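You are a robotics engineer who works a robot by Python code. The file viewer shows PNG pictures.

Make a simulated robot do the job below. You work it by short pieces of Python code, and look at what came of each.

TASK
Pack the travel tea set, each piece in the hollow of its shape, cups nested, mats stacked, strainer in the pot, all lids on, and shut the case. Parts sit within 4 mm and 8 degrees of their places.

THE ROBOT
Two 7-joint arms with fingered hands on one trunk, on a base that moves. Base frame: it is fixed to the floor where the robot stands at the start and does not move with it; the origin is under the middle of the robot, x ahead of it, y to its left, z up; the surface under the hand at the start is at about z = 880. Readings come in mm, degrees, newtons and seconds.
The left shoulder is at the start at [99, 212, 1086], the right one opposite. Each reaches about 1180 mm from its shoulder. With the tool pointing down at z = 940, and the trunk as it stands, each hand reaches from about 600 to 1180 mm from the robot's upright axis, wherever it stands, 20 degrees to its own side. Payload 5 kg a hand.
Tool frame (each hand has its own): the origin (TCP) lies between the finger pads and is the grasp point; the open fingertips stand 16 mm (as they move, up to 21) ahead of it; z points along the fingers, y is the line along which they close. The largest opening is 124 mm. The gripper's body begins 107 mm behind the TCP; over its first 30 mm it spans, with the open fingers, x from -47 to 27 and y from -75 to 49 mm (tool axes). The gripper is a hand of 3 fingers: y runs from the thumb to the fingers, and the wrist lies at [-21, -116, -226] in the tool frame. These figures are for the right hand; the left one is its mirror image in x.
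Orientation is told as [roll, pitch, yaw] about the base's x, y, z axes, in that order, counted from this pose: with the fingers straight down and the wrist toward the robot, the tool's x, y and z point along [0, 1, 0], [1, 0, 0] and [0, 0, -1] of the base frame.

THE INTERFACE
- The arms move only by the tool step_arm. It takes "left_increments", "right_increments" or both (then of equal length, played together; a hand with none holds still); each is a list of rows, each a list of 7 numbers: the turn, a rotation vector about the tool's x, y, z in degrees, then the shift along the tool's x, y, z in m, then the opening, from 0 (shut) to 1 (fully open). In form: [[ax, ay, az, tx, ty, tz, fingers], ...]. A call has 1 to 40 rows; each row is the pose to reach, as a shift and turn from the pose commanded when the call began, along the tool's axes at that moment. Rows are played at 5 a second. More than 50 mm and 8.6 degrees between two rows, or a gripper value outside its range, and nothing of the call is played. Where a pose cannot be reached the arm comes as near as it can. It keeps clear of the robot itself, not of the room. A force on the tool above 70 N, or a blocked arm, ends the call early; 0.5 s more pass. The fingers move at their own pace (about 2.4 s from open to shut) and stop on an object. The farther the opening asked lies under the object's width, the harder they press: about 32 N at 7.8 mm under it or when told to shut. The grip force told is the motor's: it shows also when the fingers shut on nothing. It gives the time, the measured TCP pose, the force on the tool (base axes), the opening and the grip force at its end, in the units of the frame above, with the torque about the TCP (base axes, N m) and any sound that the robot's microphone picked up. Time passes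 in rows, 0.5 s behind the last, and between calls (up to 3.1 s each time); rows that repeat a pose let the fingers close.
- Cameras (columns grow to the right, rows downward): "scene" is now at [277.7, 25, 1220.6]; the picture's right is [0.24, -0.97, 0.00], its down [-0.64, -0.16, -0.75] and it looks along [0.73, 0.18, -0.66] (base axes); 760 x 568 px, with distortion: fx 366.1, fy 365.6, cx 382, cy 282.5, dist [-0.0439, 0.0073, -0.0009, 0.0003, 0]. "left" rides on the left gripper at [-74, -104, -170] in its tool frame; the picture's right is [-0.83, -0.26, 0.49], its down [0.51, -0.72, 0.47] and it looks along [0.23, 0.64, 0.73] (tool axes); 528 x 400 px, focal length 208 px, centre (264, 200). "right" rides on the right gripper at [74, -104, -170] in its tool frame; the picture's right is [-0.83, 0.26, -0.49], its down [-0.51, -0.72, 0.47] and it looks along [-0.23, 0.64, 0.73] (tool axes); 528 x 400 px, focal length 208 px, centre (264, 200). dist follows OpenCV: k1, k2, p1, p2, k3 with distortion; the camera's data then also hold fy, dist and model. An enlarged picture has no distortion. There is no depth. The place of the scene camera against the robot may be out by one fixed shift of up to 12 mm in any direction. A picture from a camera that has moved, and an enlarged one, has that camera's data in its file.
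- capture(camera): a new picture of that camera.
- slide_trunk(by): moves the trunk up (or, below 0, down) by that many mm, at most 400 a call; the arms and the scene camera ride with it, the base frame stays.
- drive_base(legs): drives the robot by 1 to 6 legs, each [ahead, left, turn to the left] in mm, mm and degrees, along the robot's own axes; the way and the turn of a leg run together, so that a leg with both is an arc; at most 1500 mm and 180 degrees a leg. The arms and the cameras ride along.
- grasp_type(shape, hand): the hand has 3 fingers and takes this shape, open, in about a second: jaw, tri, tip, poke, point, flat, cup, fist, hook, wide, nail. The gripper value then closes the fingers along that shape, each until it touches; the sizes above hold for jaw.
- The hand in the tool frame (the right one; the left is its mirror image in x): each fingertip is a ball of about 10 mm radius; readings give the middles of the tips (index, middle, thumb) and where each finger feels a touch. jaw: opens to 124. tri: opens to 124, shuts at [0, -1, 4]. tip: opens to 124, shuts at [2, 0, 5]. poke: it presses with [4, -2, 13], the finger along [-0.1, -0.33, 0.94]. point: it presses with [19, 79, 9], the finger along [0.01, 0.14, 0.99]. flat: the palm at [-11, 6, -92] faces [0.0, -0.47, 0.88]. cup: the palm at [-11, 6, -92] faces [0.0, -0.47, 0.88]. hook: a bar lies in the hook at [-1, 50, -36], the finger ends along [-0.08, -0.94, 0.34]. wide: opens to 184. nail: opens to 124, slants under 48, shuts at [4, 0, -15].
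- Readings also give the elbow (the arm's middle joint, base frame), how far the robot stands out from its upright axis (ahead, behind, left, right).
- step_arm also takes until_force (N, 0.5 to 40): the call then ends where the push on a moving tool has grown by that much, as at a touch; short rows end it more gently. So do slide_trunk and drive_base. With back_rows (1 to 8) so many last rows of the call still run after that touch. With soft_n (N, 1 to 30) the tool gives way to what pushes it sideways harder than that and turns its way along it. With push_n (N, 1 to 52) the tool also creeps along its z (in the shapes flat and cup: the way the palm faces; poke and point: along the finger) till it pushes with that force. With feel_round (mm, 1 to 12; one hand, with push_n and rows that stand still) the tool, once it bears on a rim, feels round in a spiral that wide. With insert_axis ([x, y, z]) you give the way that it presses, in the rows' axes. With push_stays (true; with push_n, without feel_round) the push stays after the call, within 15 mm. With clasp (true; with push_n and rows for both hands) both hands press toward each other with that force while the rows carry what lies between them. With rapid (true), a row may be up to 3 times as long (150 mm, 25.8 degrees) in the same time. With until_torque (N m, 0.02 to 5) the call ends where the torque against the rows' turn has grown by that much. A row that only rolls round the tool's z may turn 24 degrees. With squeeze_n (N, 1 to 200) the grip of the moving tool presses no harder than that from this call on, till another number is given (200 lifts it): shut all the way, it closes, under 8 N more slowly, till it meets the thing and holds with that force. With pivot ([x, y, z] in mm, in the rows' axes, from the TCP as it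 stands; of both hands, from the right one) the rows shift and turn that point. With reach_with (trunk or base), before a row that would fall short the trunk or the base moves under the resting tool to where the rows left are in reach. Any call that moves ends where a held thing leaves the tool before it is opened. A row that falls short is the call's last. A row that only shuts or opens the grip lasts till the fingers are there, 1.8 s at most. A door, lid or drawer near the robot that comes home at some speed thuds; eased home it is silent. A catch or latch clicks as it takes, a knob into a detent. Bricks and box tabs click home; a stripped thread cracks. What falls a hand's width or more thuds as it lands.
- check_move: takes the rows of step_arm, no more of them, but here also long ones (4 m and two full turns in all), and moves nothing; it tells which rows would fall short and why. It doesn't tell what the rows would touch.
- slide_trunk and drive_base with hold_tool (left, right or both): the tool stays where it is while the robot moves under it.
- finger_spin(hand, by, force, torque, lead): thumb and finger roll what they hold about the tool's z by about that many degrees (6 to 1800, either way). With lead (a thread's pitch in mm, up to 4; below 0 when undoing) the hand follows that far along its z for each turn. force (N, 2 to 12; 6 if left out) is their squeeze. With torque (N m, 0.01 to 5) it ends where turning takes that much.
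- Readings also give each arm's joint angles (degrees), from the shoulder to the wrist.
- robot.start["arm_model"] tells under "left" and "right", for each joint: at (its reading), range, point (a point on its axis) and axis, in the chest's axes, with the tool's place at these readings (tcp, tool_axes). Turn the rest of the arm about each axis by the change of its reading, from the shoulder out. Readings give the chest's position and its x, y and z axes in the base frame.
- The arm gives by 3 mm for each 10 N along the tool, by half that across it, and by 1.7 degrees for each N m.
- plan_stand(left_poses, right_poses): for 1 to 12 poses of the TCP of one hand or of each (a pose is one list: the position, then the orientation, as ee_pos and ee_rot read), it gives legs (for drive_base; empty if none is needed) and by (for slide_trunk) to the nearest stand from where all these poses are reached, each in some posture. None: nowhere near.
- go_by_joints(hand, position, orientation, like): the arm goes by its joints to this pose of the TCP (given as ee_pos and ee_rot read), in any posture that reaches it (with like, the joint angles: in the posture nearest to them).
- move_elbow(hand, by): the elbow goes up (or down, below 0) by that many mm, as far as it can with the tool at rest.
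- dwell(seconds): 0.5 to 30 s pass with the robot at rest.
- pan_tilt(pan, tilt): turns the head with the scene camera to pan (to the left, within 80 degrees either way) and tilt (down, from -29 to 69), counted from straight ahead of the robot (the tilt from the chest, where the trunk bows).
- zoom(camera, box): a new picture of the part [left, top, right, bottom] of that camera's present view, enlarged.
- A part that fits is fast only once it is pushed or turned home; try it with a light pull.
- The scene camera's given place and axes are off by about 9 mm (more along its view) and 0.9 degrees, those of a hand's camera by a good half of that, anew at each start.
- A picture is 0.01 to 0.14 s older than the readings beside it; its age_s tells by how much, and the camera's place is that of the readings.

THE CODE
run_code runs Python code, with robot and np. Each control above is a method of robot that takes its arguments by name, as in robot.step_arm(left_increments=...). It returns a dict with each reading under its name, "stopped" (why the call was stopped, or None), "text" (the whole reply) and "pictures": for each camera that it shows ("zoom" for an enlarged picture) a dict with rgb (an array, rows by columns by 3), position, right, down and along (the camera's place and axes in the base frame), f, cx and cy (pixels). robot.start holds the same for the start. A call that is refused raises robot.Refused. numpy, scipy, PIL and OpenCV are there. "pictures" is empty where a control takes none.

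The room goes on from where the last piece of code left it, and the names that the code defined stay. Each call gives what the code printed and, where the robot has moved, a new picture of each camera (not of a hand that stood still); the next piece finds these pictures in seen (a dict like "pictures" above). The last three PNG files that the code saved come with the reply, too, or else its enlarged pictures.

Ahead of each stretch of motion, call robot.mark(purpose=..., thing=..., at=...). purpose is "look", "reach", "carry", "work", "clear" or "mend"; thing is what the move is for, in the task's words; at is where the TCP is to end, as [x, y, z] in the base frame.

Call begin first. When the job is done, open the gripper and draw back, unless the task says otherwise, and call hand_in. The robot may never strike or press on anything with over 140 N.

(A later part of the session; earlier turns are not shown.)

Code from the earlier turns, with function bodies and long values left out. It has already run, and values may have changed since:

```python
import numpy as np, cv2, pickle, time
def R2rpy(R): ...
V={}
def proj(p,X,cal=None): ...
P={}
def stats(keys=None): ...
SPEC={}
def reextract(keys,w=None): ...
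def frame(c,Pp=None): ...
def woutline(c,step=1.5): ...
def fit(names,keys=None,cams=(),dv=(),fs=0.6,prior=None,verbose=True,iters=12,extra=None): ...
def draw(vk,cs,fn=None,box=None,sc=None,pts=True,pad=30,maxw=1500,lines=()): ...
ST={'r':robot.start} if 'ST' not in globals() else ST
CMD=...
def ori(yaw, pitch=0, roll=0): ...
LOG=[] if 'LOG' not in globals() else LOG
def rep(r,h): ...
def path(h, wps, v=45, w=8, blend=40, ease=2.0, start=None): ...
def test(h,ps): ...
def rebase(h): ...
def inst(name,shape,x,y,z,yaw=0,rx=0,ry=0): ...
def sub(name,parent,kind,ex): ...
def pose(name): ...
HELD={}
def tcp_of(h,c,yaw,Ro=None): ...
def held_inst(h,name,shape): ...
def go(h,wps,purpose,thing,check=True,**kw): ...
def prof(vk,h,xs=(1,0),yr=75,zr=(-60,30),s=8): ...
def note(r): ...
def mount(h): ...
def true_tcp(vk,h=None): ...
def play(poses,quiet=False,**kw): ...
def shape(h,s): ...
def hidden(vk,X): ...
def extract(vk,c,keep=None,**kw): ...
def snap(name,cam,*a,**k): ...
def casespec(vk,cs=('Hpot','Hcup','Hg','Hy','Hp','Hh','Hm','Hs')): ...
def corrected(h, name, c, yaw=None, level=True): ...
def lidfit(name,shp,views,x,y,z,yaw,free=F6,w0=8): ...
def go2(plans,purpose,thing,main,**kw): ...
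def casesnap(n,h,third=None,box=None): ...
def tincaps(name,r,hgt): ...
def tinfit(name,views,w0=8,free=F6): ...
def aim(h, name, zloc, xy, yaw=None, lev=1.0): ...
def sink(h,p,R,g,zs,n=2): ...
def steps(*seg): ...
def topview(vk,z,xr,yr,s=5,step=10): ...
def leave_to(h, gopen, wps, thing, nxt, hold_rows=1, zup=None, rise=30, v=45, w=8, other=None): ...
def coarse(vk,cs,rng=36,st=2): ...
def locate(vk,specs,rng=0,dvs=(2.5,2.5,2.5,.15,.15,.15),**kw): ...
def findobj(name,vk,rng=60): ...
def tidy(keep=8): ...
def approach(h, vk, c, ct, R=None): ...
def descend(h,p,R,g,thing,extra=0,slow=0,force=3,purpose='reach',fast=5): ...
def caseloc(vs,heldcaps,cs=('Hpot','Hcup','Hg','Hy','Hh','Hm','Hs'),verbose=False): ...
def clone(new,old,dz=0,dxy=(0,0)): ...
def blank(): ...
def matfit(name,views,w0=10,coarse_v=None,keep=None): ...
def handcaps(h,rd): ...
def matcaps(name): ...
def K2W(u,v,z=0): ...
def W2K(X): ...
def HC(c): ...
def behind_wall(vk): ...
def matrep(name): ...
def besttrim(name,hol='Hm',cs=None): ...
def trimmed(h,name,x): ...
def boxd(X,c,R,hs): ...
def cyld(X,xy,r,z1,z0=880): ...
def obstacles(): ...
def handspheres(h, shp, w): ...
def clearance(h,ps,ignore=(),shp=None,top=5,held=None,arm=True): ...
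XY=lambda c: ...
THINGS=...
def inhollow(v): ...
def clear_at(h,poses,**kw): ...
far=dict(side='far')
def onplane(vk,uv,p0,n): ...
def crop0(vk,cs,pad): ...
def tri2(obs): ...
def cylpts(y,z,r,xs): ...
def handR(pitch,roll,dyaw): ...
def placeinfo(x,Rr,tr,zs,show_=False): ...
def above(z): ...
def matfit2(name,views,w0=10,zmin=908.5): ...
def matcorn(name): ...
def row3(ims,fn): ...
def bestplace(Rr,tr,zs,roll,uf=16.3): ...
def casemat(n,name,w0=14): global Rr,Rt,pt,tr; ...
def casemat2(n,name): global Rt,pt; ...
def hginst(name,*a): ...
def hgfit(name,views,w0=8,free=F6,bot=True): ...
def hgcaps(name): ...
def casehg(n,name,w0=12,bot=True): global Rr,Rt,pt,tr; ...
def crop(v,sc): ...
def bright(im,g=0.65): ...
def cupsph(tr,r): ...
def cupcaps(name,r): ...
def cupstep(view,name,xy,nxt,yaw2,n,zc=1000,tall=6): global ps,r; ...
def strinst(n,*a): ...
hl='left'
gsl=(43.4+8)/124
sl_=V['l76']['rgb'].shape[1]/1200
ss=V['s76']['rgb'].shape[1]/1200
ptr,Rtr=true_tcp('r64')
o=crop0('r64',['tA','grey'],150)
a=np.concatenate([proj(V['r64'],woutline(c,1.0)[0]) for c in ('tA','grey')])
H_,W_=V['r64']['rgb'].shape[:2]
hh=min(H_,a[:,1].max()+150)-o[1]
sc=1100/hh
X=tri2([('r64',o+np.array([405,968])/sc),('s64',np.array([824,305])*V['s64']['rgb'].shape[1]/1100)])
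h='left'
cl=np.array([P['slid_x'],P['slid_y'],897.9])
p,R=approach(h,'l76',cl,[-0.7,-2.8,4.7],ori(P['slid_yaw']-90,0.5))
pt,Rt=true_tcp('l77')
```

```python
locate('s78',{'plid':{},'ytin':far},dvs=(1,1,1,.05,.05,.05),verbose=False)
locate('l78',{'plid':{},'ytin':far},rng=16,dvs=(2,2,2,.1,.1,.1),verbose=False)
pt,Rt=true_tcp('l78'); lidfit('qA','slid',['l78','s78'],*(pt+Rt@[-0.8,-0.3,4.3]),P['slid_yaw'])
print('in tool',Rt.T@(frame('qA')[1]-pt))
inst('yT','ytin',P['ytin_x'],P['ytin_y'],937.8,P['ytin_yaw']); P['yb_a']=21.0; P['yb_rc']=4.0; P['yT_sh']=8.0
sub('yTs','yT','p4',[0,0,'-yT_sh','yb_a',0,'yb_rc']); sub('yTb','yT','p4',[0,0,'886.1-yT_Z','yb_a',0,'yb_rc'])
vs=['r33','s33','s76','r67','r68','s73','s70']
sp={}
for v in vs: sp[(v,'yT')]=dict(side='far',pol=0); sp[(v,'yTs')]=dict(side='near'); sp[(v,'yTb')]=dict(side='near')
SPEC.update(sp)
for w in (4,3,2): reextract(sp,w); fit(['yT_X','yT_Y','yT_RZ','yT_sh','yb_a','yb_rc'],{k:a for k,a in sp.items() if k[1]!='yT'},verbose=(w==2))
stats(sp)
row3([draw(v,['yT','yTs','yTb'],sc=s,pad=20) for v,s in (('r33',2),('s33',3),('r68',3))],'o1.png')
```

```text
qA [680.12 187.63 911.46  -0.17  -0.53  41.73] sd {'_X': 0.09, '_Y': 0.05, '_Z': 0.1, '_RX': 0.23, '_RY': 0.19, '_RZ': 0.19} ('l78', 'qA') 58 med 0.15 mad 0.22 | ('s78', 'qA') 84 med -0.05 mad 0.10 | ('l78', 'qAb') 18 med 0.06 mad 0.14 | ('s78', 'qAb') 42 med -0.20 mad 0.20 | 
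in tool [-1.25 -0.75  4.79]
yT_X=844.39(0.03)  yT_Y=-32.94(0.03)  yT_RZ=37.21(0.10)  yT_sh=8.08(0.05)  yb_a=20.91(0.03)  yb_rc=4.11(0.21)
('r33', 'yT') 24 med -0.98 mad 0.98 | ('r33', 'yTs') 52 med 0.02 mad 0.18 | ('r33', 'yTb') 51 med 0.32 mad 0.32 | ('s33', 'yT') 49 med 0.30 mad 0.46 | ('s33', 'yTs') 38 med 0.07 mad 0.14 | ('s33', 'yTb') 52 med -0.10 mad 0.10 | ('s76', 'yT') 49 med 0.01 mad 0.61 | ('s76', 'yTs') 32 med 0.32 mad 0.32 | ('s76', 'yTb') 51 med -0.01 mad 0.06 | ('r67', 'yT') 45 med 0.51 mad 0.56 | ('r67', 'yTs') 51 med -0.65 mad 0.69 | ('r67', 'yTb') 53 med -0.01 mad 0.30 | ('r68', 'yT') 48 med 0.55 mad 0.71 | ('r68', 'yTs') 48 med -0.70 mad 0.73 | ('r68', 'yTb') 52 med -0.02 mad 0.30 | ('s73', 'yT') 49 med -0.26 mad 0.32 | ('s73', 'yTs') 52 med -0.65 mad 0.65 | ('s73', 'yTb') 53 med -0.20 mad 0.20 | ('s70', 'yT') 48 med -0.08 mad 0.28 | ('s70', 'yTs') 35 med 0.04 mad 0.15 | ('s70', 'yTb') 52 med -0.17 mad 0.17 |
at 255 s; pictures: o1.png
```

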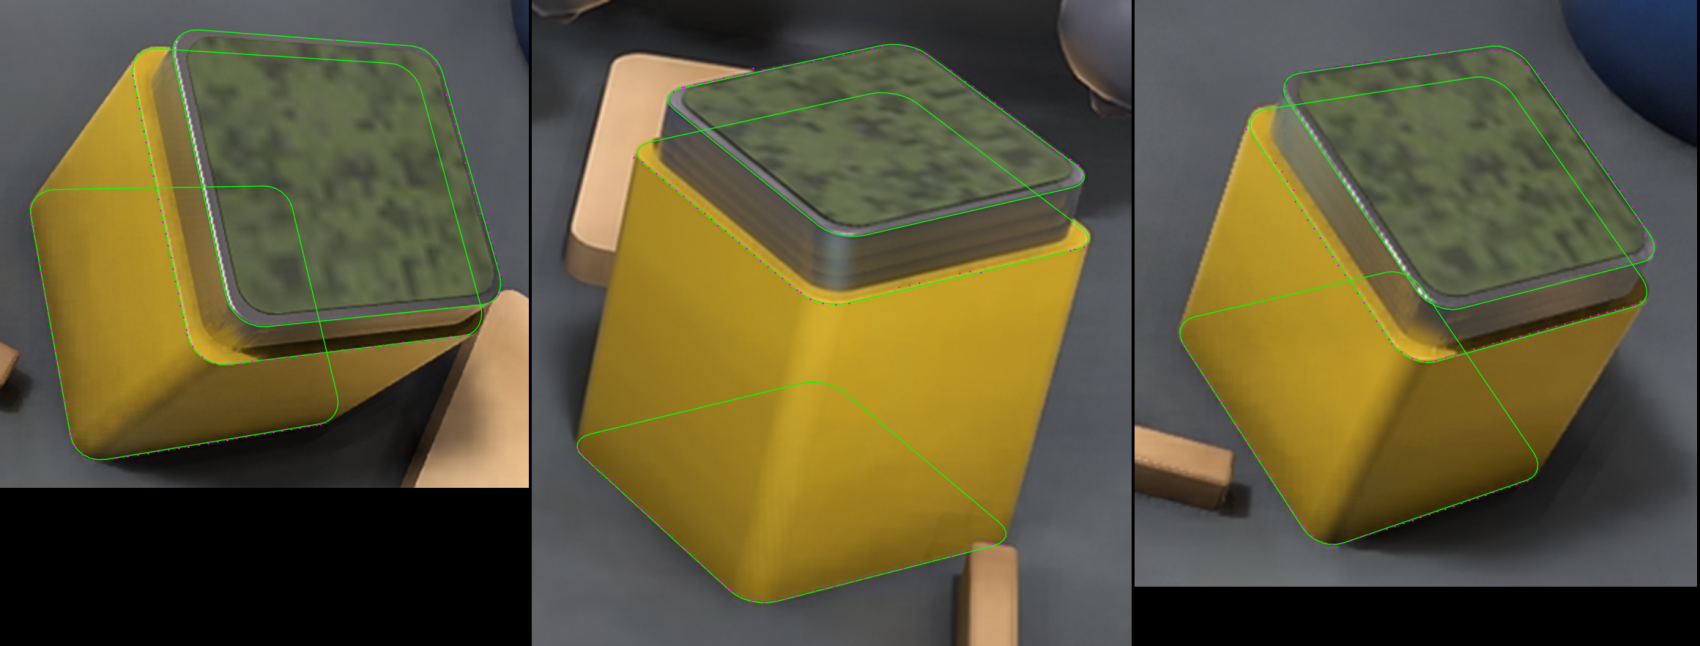

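```python
P['ytin_yaw']=P['yT_RZ']; THINGS.pop('slid')
HELD[h]=(Rt.T@frame('qA')[0],Rt.T@(frame('qA')[1]-pt))
ph,Rp=tcp_of(h,[P['yT_X'],P['yT_Y'],953.8],P['yT_RZ']); ph+=CMD[h][0]-pt; print(ph,R2rpy(Rp))
p0,Rc,g=CMD[h]
ps=path(h,[(np.r_[p0[:2]+[6,-8],975],Rc,0,35),(np.r_[ph[:2]+[-8,10],985],Rp,0,22),(ph,Rp,0)],v=36,ease=3)
lsph=[[a,b,11,5.5] for a in (-17,0,17) for b in (-17,0,17)]
d=clearance(h,ps,ignore=('table','rimF','rimL'),held=lsph)
if test(h,ps) and d>2:
    robot.mark(purpose='carry',thing='square tin lid',at=[float(a) for a in ph-[0,0,12]])
    r=play({h:ps})
    snap('l79','left',[170,40,480,400],5); snap('s79','scene',[400,140,660,310],6); snap('r79','right',[130,50,260,180],6)
    row3([cv2.resize(V['l79']['rgb'],None,fx=.5,fy=.5),V['s79']['rgb']],'m79.png')
```

```text
[845.6  -33.03 957.32] [ -0.14   0.17 -52.92]
clear: ytin 3 r13 (17, 17, 11) | hg 40 r13 arm | wallF 40 r13 arm | wallR 52 r13 arm | rlid 53 r1 (17, 17, 11)
13 rows: every row is in reach
t=258.4 stop=None | left pos [847.  -31.1 958.5] rot [  0.2   0.1 -52.7] F [ 0.6 -0.6 -0.4] T [0.03 0.01 0.02] w 39.9 gf 5.0
    left_fingertips: [[-1.3, 29.3, 5.0], [13.1, -4.1, -68.0], [-1.0, -30.4, 3.9]]
    left_touch: [[-0.9, 20.9, 4.4], -, [0.6, -21.8, 5.9]]
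    left joints allow a turn about the tool's z of: [110.0, -190.0]
    off cmd [1.4  1.93 1.18] [ 0.15 -0.31  0.22]
at 258 s; pictures: scene, left, m79.png
```

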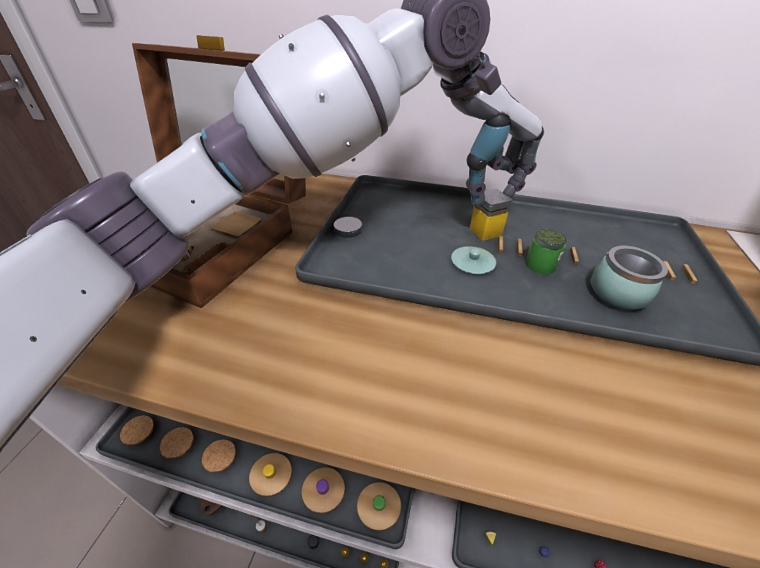

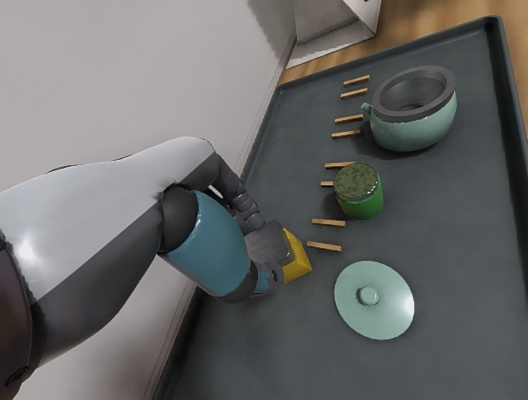

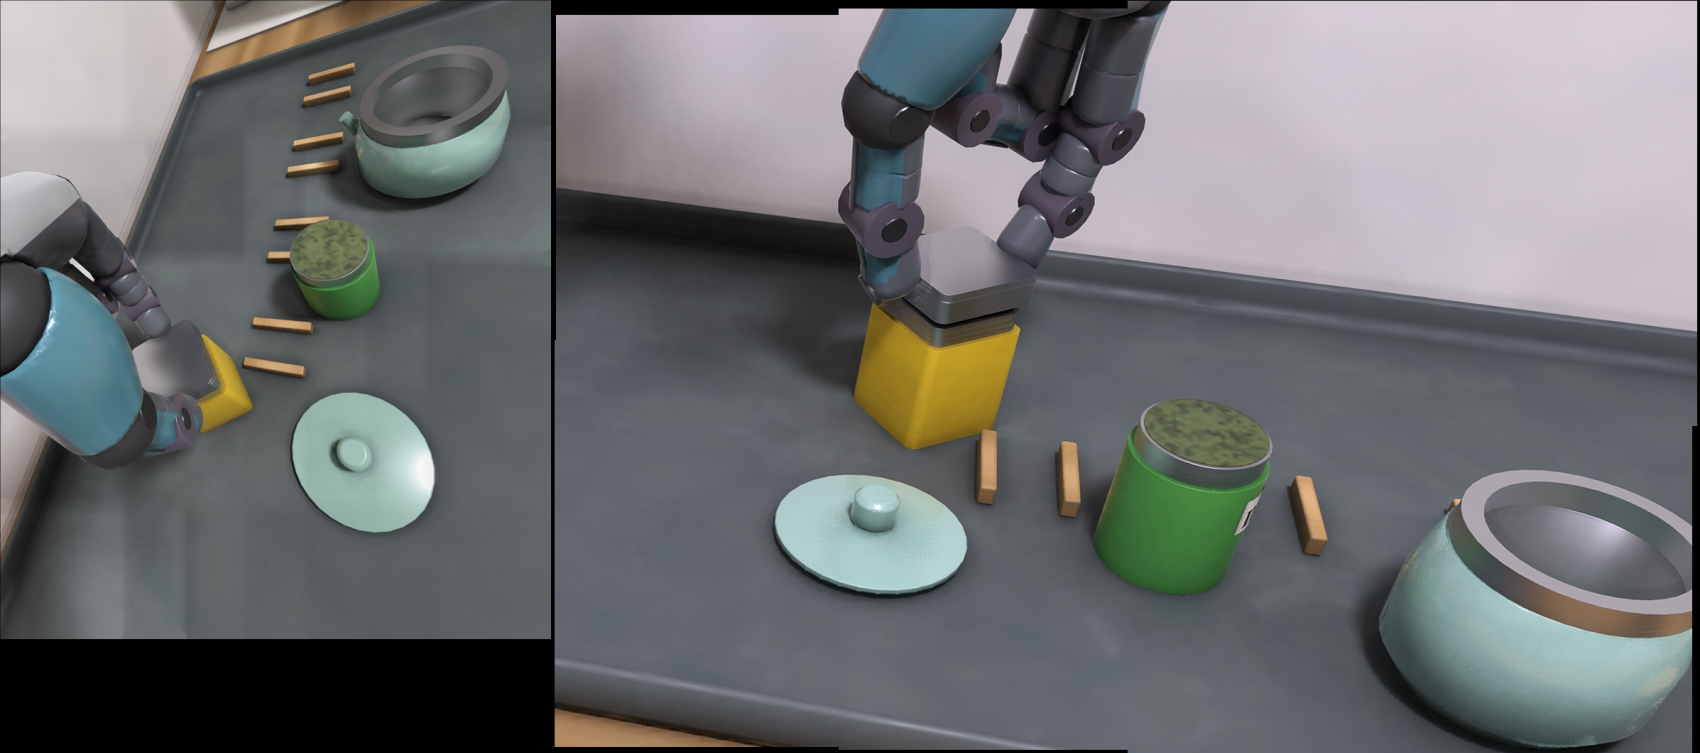

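```python
print(ST['r']['left_elbow'],ST['r']['left_joint angles'],ST['r']['chest position'])
near=dict(side='near')
locate('s79',{'plid':{},'yTb':near,'sC':far,'sCi':{}},dvs=(1,1,1,.05,.05,.05))
locate('l79',{'plid':{},'yTb':near,'sC':far,'sCi':{}},rng=20,dvs=(2.5,2.5,2.5,.2,.2,.2))
locate('r79',{'plid':{},'yTb':near,'sC':far,'sCi':{}},rng=12,dvs=(2,2,2,.2,.2,.2))
pt,Rt=true_tcp('l79'); print('true',pt,R2rpy(Rt))
lidfit('qB','slid',['l79','s79','r79'],*(pt+Rt@HELD[h][1]),P['yT_RZ'])
print('offset',frame('qB')[1]-frame('yT')[1],P['qB_RZ']-P['yT_RZ'])
row3([draw(v,['qB','qBb','yTb','yTs'],sc=s,pad=30) for v,s in (('l79',2),('s79',2.5),('r79',4))],'m79.png')
```

```text
[536.6, 383.5, 999.1] [112.3, 24.6, -56.7, 87.5, 72.8, -79.3, 2.7] [83.4, 0.8, 1099.1]
dv s79 [0.17 0.32 2.26 0.07 0.02 0.02] ('s79', 'plid') 142 med -0.32 mad 0.32 | ('s79', 'yTb') 53 med 0.14 mad 0.26 | ('s79', 'sC') 50 med -0.11 mad 0.14 | ('s79', 'sCi') 104 med -0.29 mad 0.29 | 
dv l79 [ 1.44 -1.83 -0.37 -0.16 -0.22  0.34] ('l79', 'plid') 142 med -0.41 mad 0.45 | ('l79', 'yTb') 52 med 0.17 mad 0.19 | ('l79', 'sC') 72 med -0.21 mad 0.21 | ('l79', 'sCi') 101 med 0.14 mad 0.57 | 
dv r79 [-2.05 -1.57 -0.07 -0.13  0.18  0.09] ('r79', 'plid') 142 med -0.02 mad 0.19 | ('r79', 'yTb') 44 med 0.06 mad 0.13 | ('r79', 'sC') 70 med -0.03 mad 0.13 | ('r79', 'sCi') 112 med -0.06 mad 0.06 | 
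true [845.63 -33.03 959.01] [  0.44   0.11 -52.71]
qB [844.55 -33.09 953.52  -0.34  -0.84  37.31] sd {'_X': 0.06, '_Y': 0.05, '_Z': 0.06, '_RX': 0.17, '_RY': 0.14, '_RZ': 0.16} ('l79', 'qB') 55 med 0.08 mad 0.35 | ('s79', 'qB') 54 med -0.83 mad 0.87 | ('r79', 'qB') 83 med 0.10 mad 0.21 | ('l79', 'qBb') 38 med -0.17 mad 0.18 | ('s79', 'qBb') 39 med 0.11 mad 0.27 | ('r79', 'qBb') 41 med 0.26 mad 0.38 | 
offset [ 0.16 -0.15 15.72] 0.10683234379220607
at 258 s; pictures: m79.png
```

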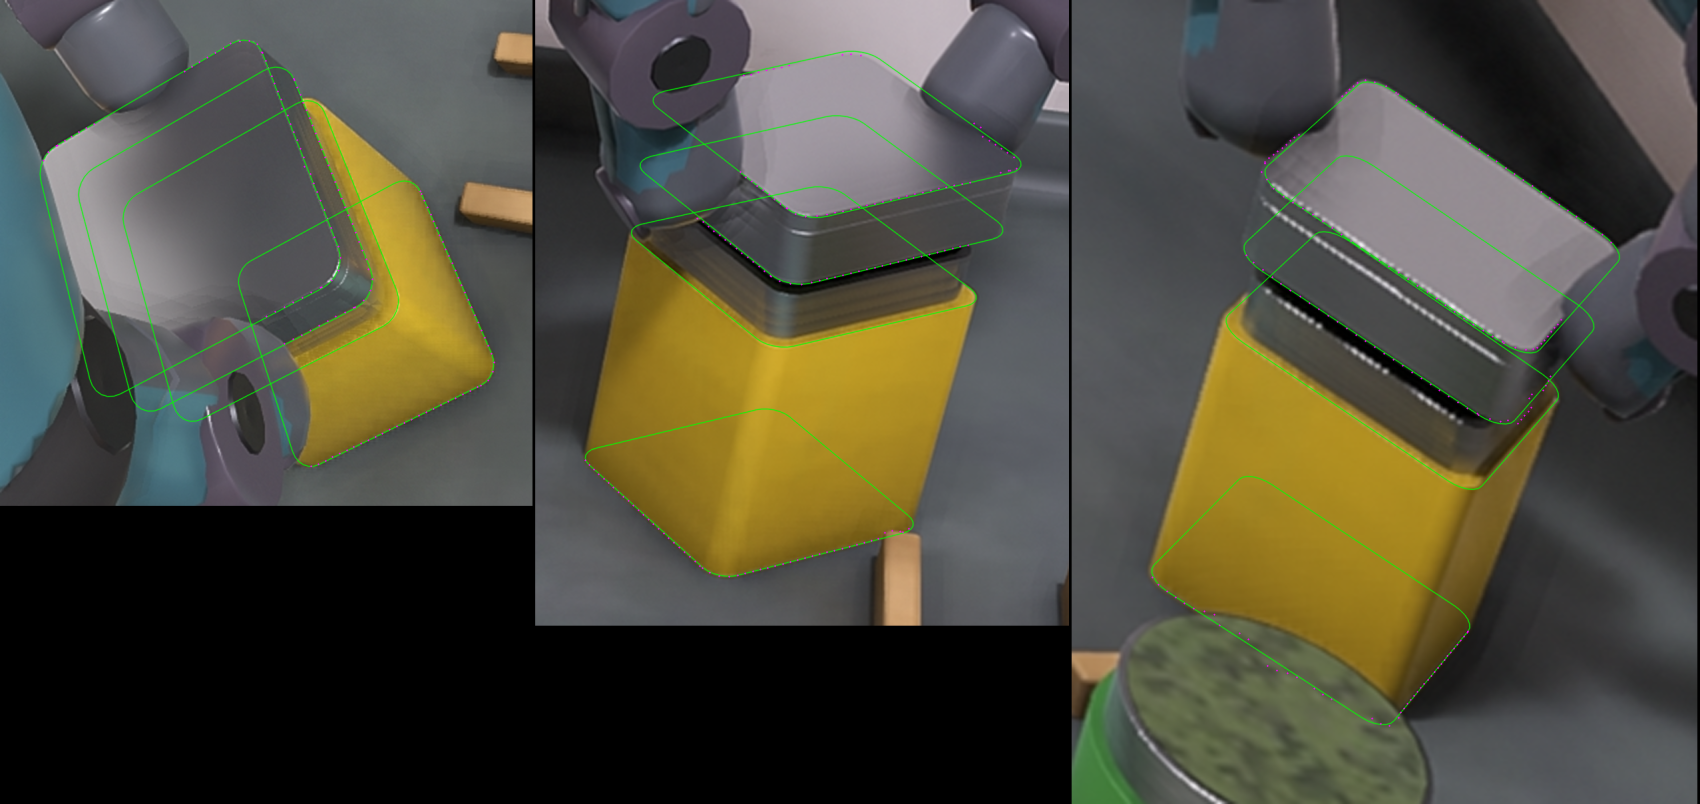

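```python
robot.mark(purpose='carry',thing='square tin lid',at=[float(a) for a in ph-[0,0,12]])
r=robot.move_elbow(hand='left',by=110); note(r); rep(r,h); print(r['left_elbow'],r['left_joint angles'])
def ysnap(n):
    snap('l%d'%n,'left',[170,40,480,400],5); snap('s%d'%n,'scene',[400,140,690,320],5); snap('r%d'%n,'right',[130,50,260,180],6)
    ref={'plid':{},'sC':far,'sCi':{}}
    locate('s%d'%n,dict(ref,yTb=near),dvs=(.6,.6,.6,.04,.04,.04))
    locate('l%d'%n,dict(ref,yTb=near),rng=20,dvs=(2.5,2.5,2.5,.2,.2,.2))
    locate('r%d'%n,dict(ref,yTb=near),rng=12,dvs=(2,2,2,.2,.2,.2))
    return ['l%d'%n,'s%d'%n,'r%d'%n]
vs=ysnap(80)
pt,Rt=true_tcp('l80'); print('true',pt,R2rpy(Rt))
lidfit('qB','slid',vs,*(pt+Rt@HELD[h][1]),P['yT_RZ'],w0=5)
print('offset',frame('qB')[1]-frame('yT')[1],P['qB_RZ']-P['yT_RZ'])
row3([draw(v,['qB','qBb','yTb','yTs'],sc=s,pad=30) for v,s in zip(vs,(2,3,4))],'m80.png')
```

```text
t=259.9 stop=None | left pos [846.6 -31.1 958. ] rot [  0.2   0.1 -52.7] F [ 0.3 -0.5  0.9] T [-0.04  0.03 -0.01] w 39.9 gf 4.4
    left_fingertips: [[-1.3, 29.3, 5.0], [13.1, -4.1, -68.0], [-1.0, -30.4, 3.9]]
    left_touch: [[-1.2, 20.4, 4.6], -, [-0.1, -22.2, 4.3]]
[532.8, 416.1, 1104.1] [127.5, 30.0, -80.6, 87.6, 87.3, -63.5, 5.6]
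dv s80 [ 0.35  0.08  1.65  0.03 -0.    0.04] ('s80', 'plid') 142 med -0.12 mad 0.19 | ('s80', 'sC') 70 med -0.03 mad 0.15 | ('s80', 'sCi') 121 med -0.06 mad 0.34 | ('s80', 'yTb') 53 med 0.18 mad 0.28 | 
dv l80 [ 1.6  -2.19 -0.5  -0.13 -0.19  0.39] ('l80', 'plid') 142 med -0.41 mad 0.47 | ('l80', 'sC') 72 med -0.23 mad 0.23 | ('l80', 'sCi') 103 med 0.20 mad 0.53 | ('l80', 'yTb') 52 med 0.14 mad 0.17 | 
dv r80 [-2.1  -1.52 -0.05 -0.14  0.18  0.09] ('r80', 'plid') 142 med -0.02 mad 0.20 | ('r80', 'sC') 69 med -0.02 mad 0.11 | ('r80', 'sCi') 112 med -0.06 mad 0.08 | ('r80', 'yTb') 46 med 0.07 mad 0.16 | 
true [845.28 -33.05 958.5 ] [  0.46   0.07 -52.68]
qB [844.11 -33.23 953.02  -0.43  -0.72  37.48] sd {'_X': 0.07, '_Y': 0.05, '_Z': 0.07, '_RX': 0.19, '_RY': 0.15, '_RZ': 0.16} ('l80', 'qB') 50 med -0.05 mad 0.22 | ('s80', 'qB') 63 med -0.57 mad 0.64 | ('r80', 'qB') 82 med 0.18 mad 0.33 | ('l80', 'qBb') 38 med -0.18 mad 0.49 | ('s80', 'qBb') 36 med -0.11 mad 0.54 | ('r80', 'qBb') 40 med 0.30 mad 0.42 | 
offset [-0.28 -0.29 15.22] 0.2787555987835404
at 260 s; pictures: scene, m80.png
```

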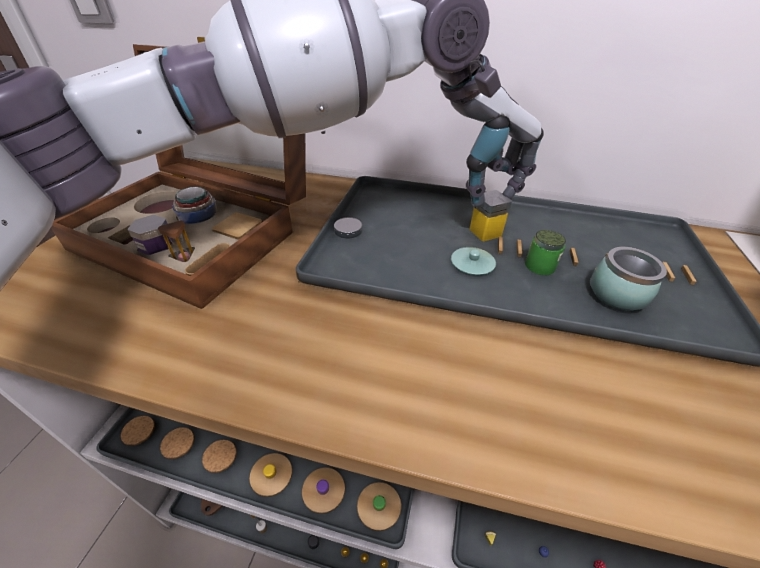

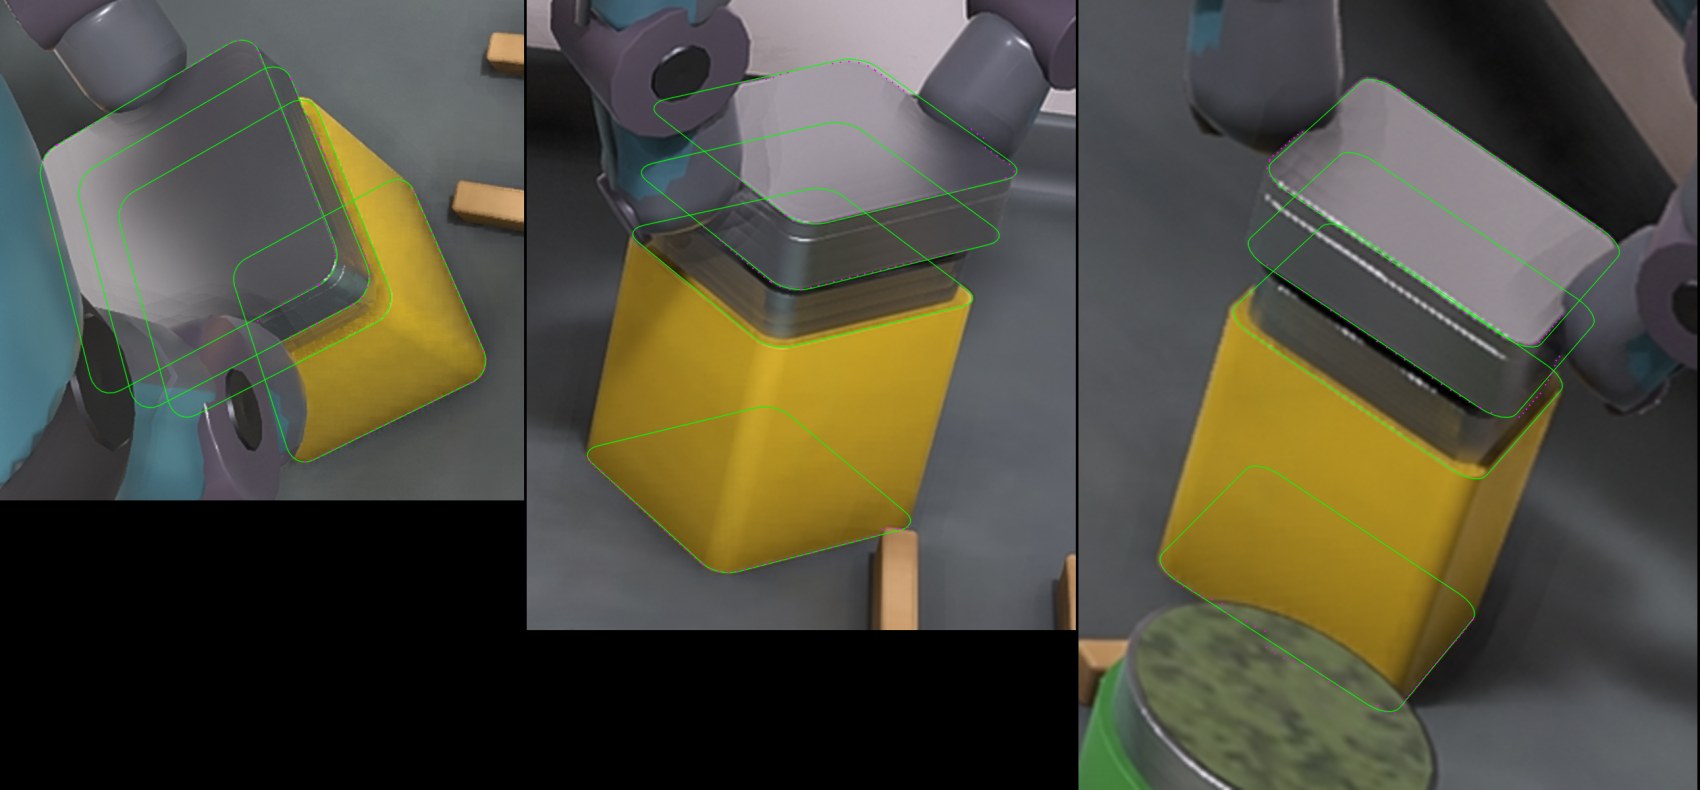

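```python
p,R,zb=aim(h,'qB',-11.7,[P['yT_X'],P['yT_Y']],yaw=P['yT_RZ'],lev=0.7)
zs=steps((1.5,1.5),(6,0.9),(14,1.0))
robot.mark(purpose='carry',thing='square tin lid',at=[float(a) for a in p-[0,0,11.5]])
r=play({h:sink(h,p,R,0,zs,n=1)},until_force=3)
def ysnap2(n):
    snap('l%d'%n,'left',[170,40,480,400],5); snap('s%d'%n,'scene',[400,140,690,320],5); snap('r%d'%n,'right',[130,50,260,180],6)
    ref={'plid':{},'gtin':far}
    locate('s%d'%n,{'plid':{}},dvs=(.4,.4,.4,.02,.02,.02),verbose=False)
    locate('l%d'%n,dict(ref,sC=far),rng=20,dvs=(2.5,2.5,2.5,.1,.1,.1),verbose=False)
    locate('r%d'%n,dict(ref,sC=far),rng=12,dvs=(2,2,2,.2,.2,.2),verbose=False)
    return ['l%d'%n,'s%d'%n,'r%d'%n]
vs=ysnap2(81)
pt,Rt=true_tcp('l81'); print('true',pt,R2rpy(Rt),r['left_elbow'])
lidfit('qC','slid',vs,*(pt+Rt@HELD[h][1]),P['yT_RZ'],w0=6)
print('offset',frame('qC')[1]-frame('yT')[1],P['qC_RZ']-P['yT_RZ'])
row3([draw(v,['qC','qCb','yTb'],sc=s,pad=30,pts=False) for v,s in zip(vs,(2,3,4))],'m81.png')
```

```text
t=263.1 stop=stopped in row 14 (left hand): the force on the tool changed by as much as was asked; the commanded pose now lies on the row's line, as far along as the tool got | left pos [846.6 -32.4 948.8] rot [ -0.2   0.8 -53.2] F [ 0.2 -0.2  1.7] T [ 0.    0.01 -0.01] w 39.9 gf 5.3
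    left_fingertips: [[-1.3, 29.3, 5.0], [13.1, -4.1, -68.0], [-1.0, -30.4, 3.9]]
    left_touch: [[-0.7, 21.1, 4.9], -, [-0.4, -22.0, 3.7]]
    left joints allow a turn about the tool's z of: [100.0, -190.0]
    stopped in row 14 (left hand): the force on the tool changed by as much as was asked; the commanded pose now lies on the row's line, as far along as the tool got
    off cmd [0.73 0.34 0.  ] [ 0.16 -0.08  0.  ]
true [847.   -33.27 947.88] [  0.01   0.92 -53.22] [532.9, 418.2, 1098.4]
qC [845.78 -33.15 943.14   0.17  -0.28  36.82] sd {'_X': 0.06, '_Y': 0.05, '_Z': 0.06, '_RX': 0.19, '_RY': 0.13, '_RZ': 0.16} ('l81', 'qC') 53 med 0.18 mad 0.82 | ('s81', 'qC') 69 med -0.30 mad 0.32 | ('r81', 'qC') 82 med 0.46 mad 0.54 | ('l81', 'qCb') 37 med -0.12 mad 0.14 | ('s81', 'qCb') 42 med 0.05 mad 0.20 | ('r81', 'qCb') 44 med -0.04 mad 0.18 | 
offset [ 1.39 -0.21  5.34] -0.38494970407236195
at 263 s; pictures: scene, left, m81.png
```

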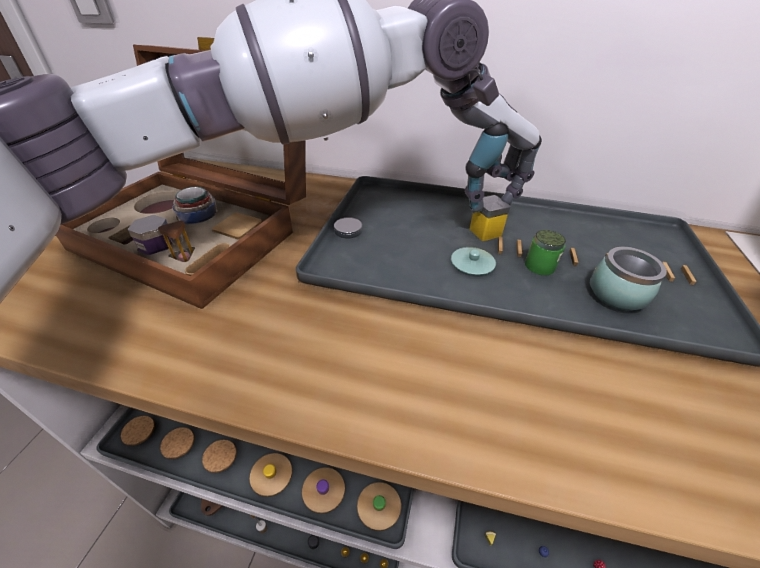

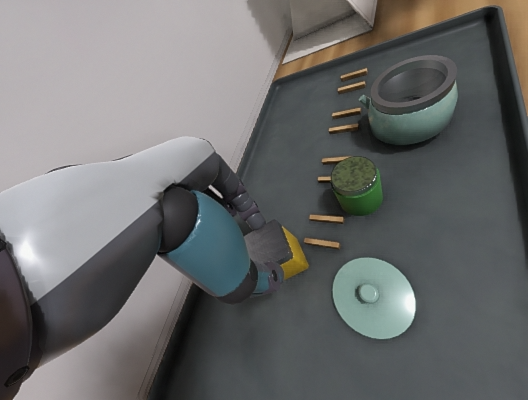

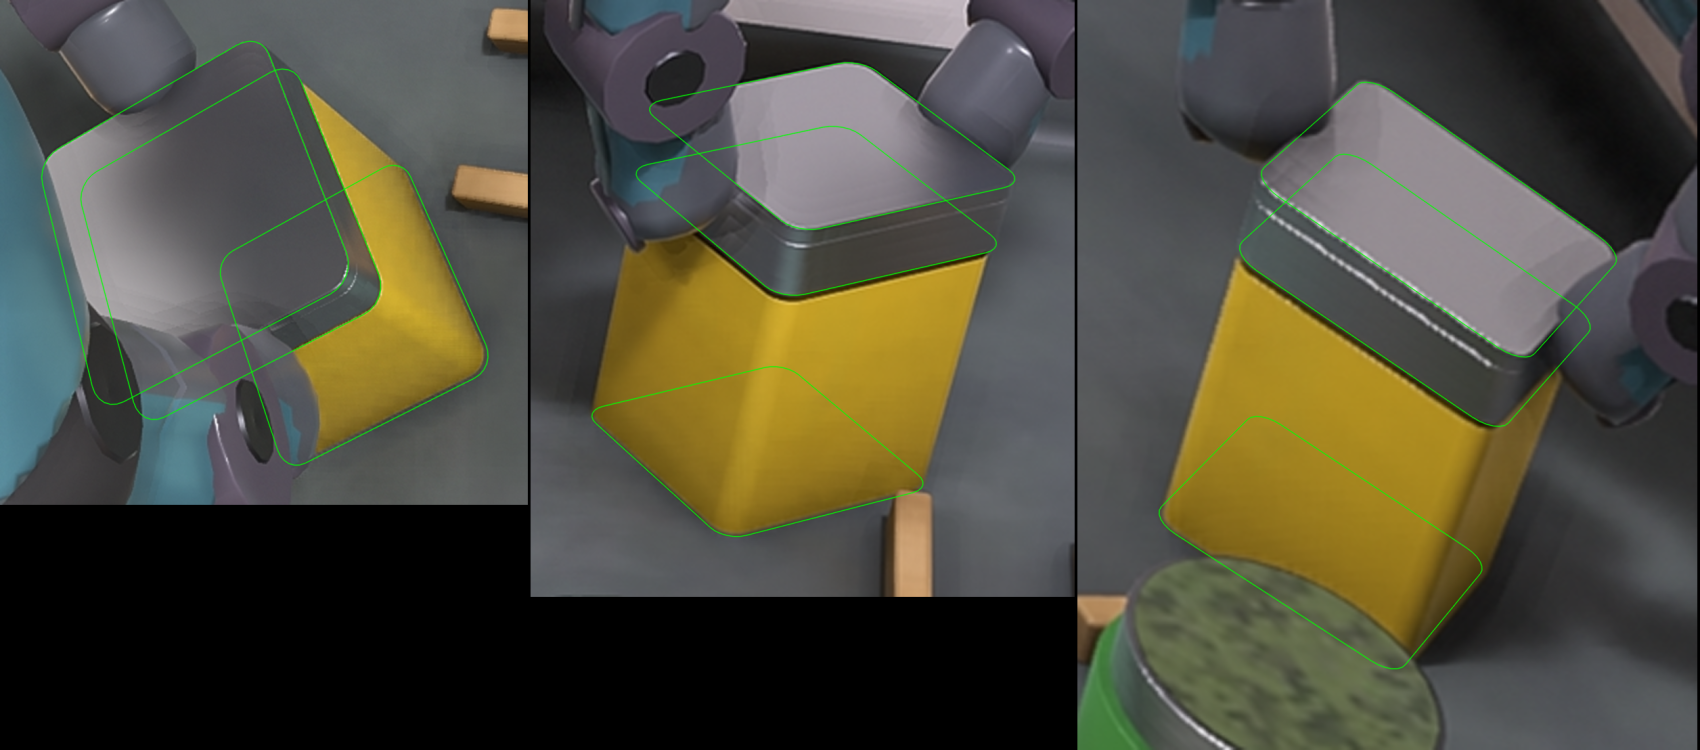

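```python
p0,Rc,g=CMD[h]
robot.mark(purpose='work',thing='square tin lid',at=[float(a) for a in p0-[0,0,2]])
ps=[(p0-[0,0,z],Rc,0) for z in (0.5,1.5,3,4.5,6,7.5,9,9)]
r=play({h:ps},squeeze_n=22)
vs=ysnap2(82)
clone('qD','qC'); lidfit('qD','slid',vs,*pose('qC')[:2],941.8,P['qC_RZ'],w0=5)
row3([draw(v,['qD','qDb'],sc=s,pad=50,pts=False) for v,s in zip(vs,(2,3,4))],'m82.png')
```

```text
t=264.8 stop=None | left pos [846.8 -33.1 944.6] rot [ -0.1   0.6 -53.3] F [-0.6  0.6  9.1] T [-0.03 -0.01 -0.04] w 37.5 gf 21.4
    left_fingertips: [[-0.8, 28.3, 5.1], [13.2, -2.7, -70.3], [-0.9, -29.0, 5.0]]
    left_touch: [[-0.7, 21.8, 5.0], -, [-0.3, -21.3, 2.4]]
    left joints allow a turn about the tool's z of: [110.0, -190.0]
    heard: snap
    off cmd [ 0.93 -0.36  4.8 ] [ 0.06 -0.28 -0.1 ]
qD [845.76 -33.84 941.99  -0.07  -0.11  35.87] sd {'_X': 0.06, '_Y': 0.05, '_Z': 0.06, '_RX': 0.18, '_RY': 0.13, '_RZ': 0.16} ('l82', 'qD') 53 med 0.12 mad 0.86 | ('s82', 'qD') 67 med 0.01 mad 0.18 | ('r82', 'qD') 83 med 0.18 mad 0.40 | ('l82', 'qDb') 36 med -0.05 mad 0.16 | ('s82', 'qDb') 38 med -0.09 mad 0.13 | ('r82', 'qDb') 40 med -0.03 mad 0.10 |
at 265 s; pictures: scene, left, m82.png
```

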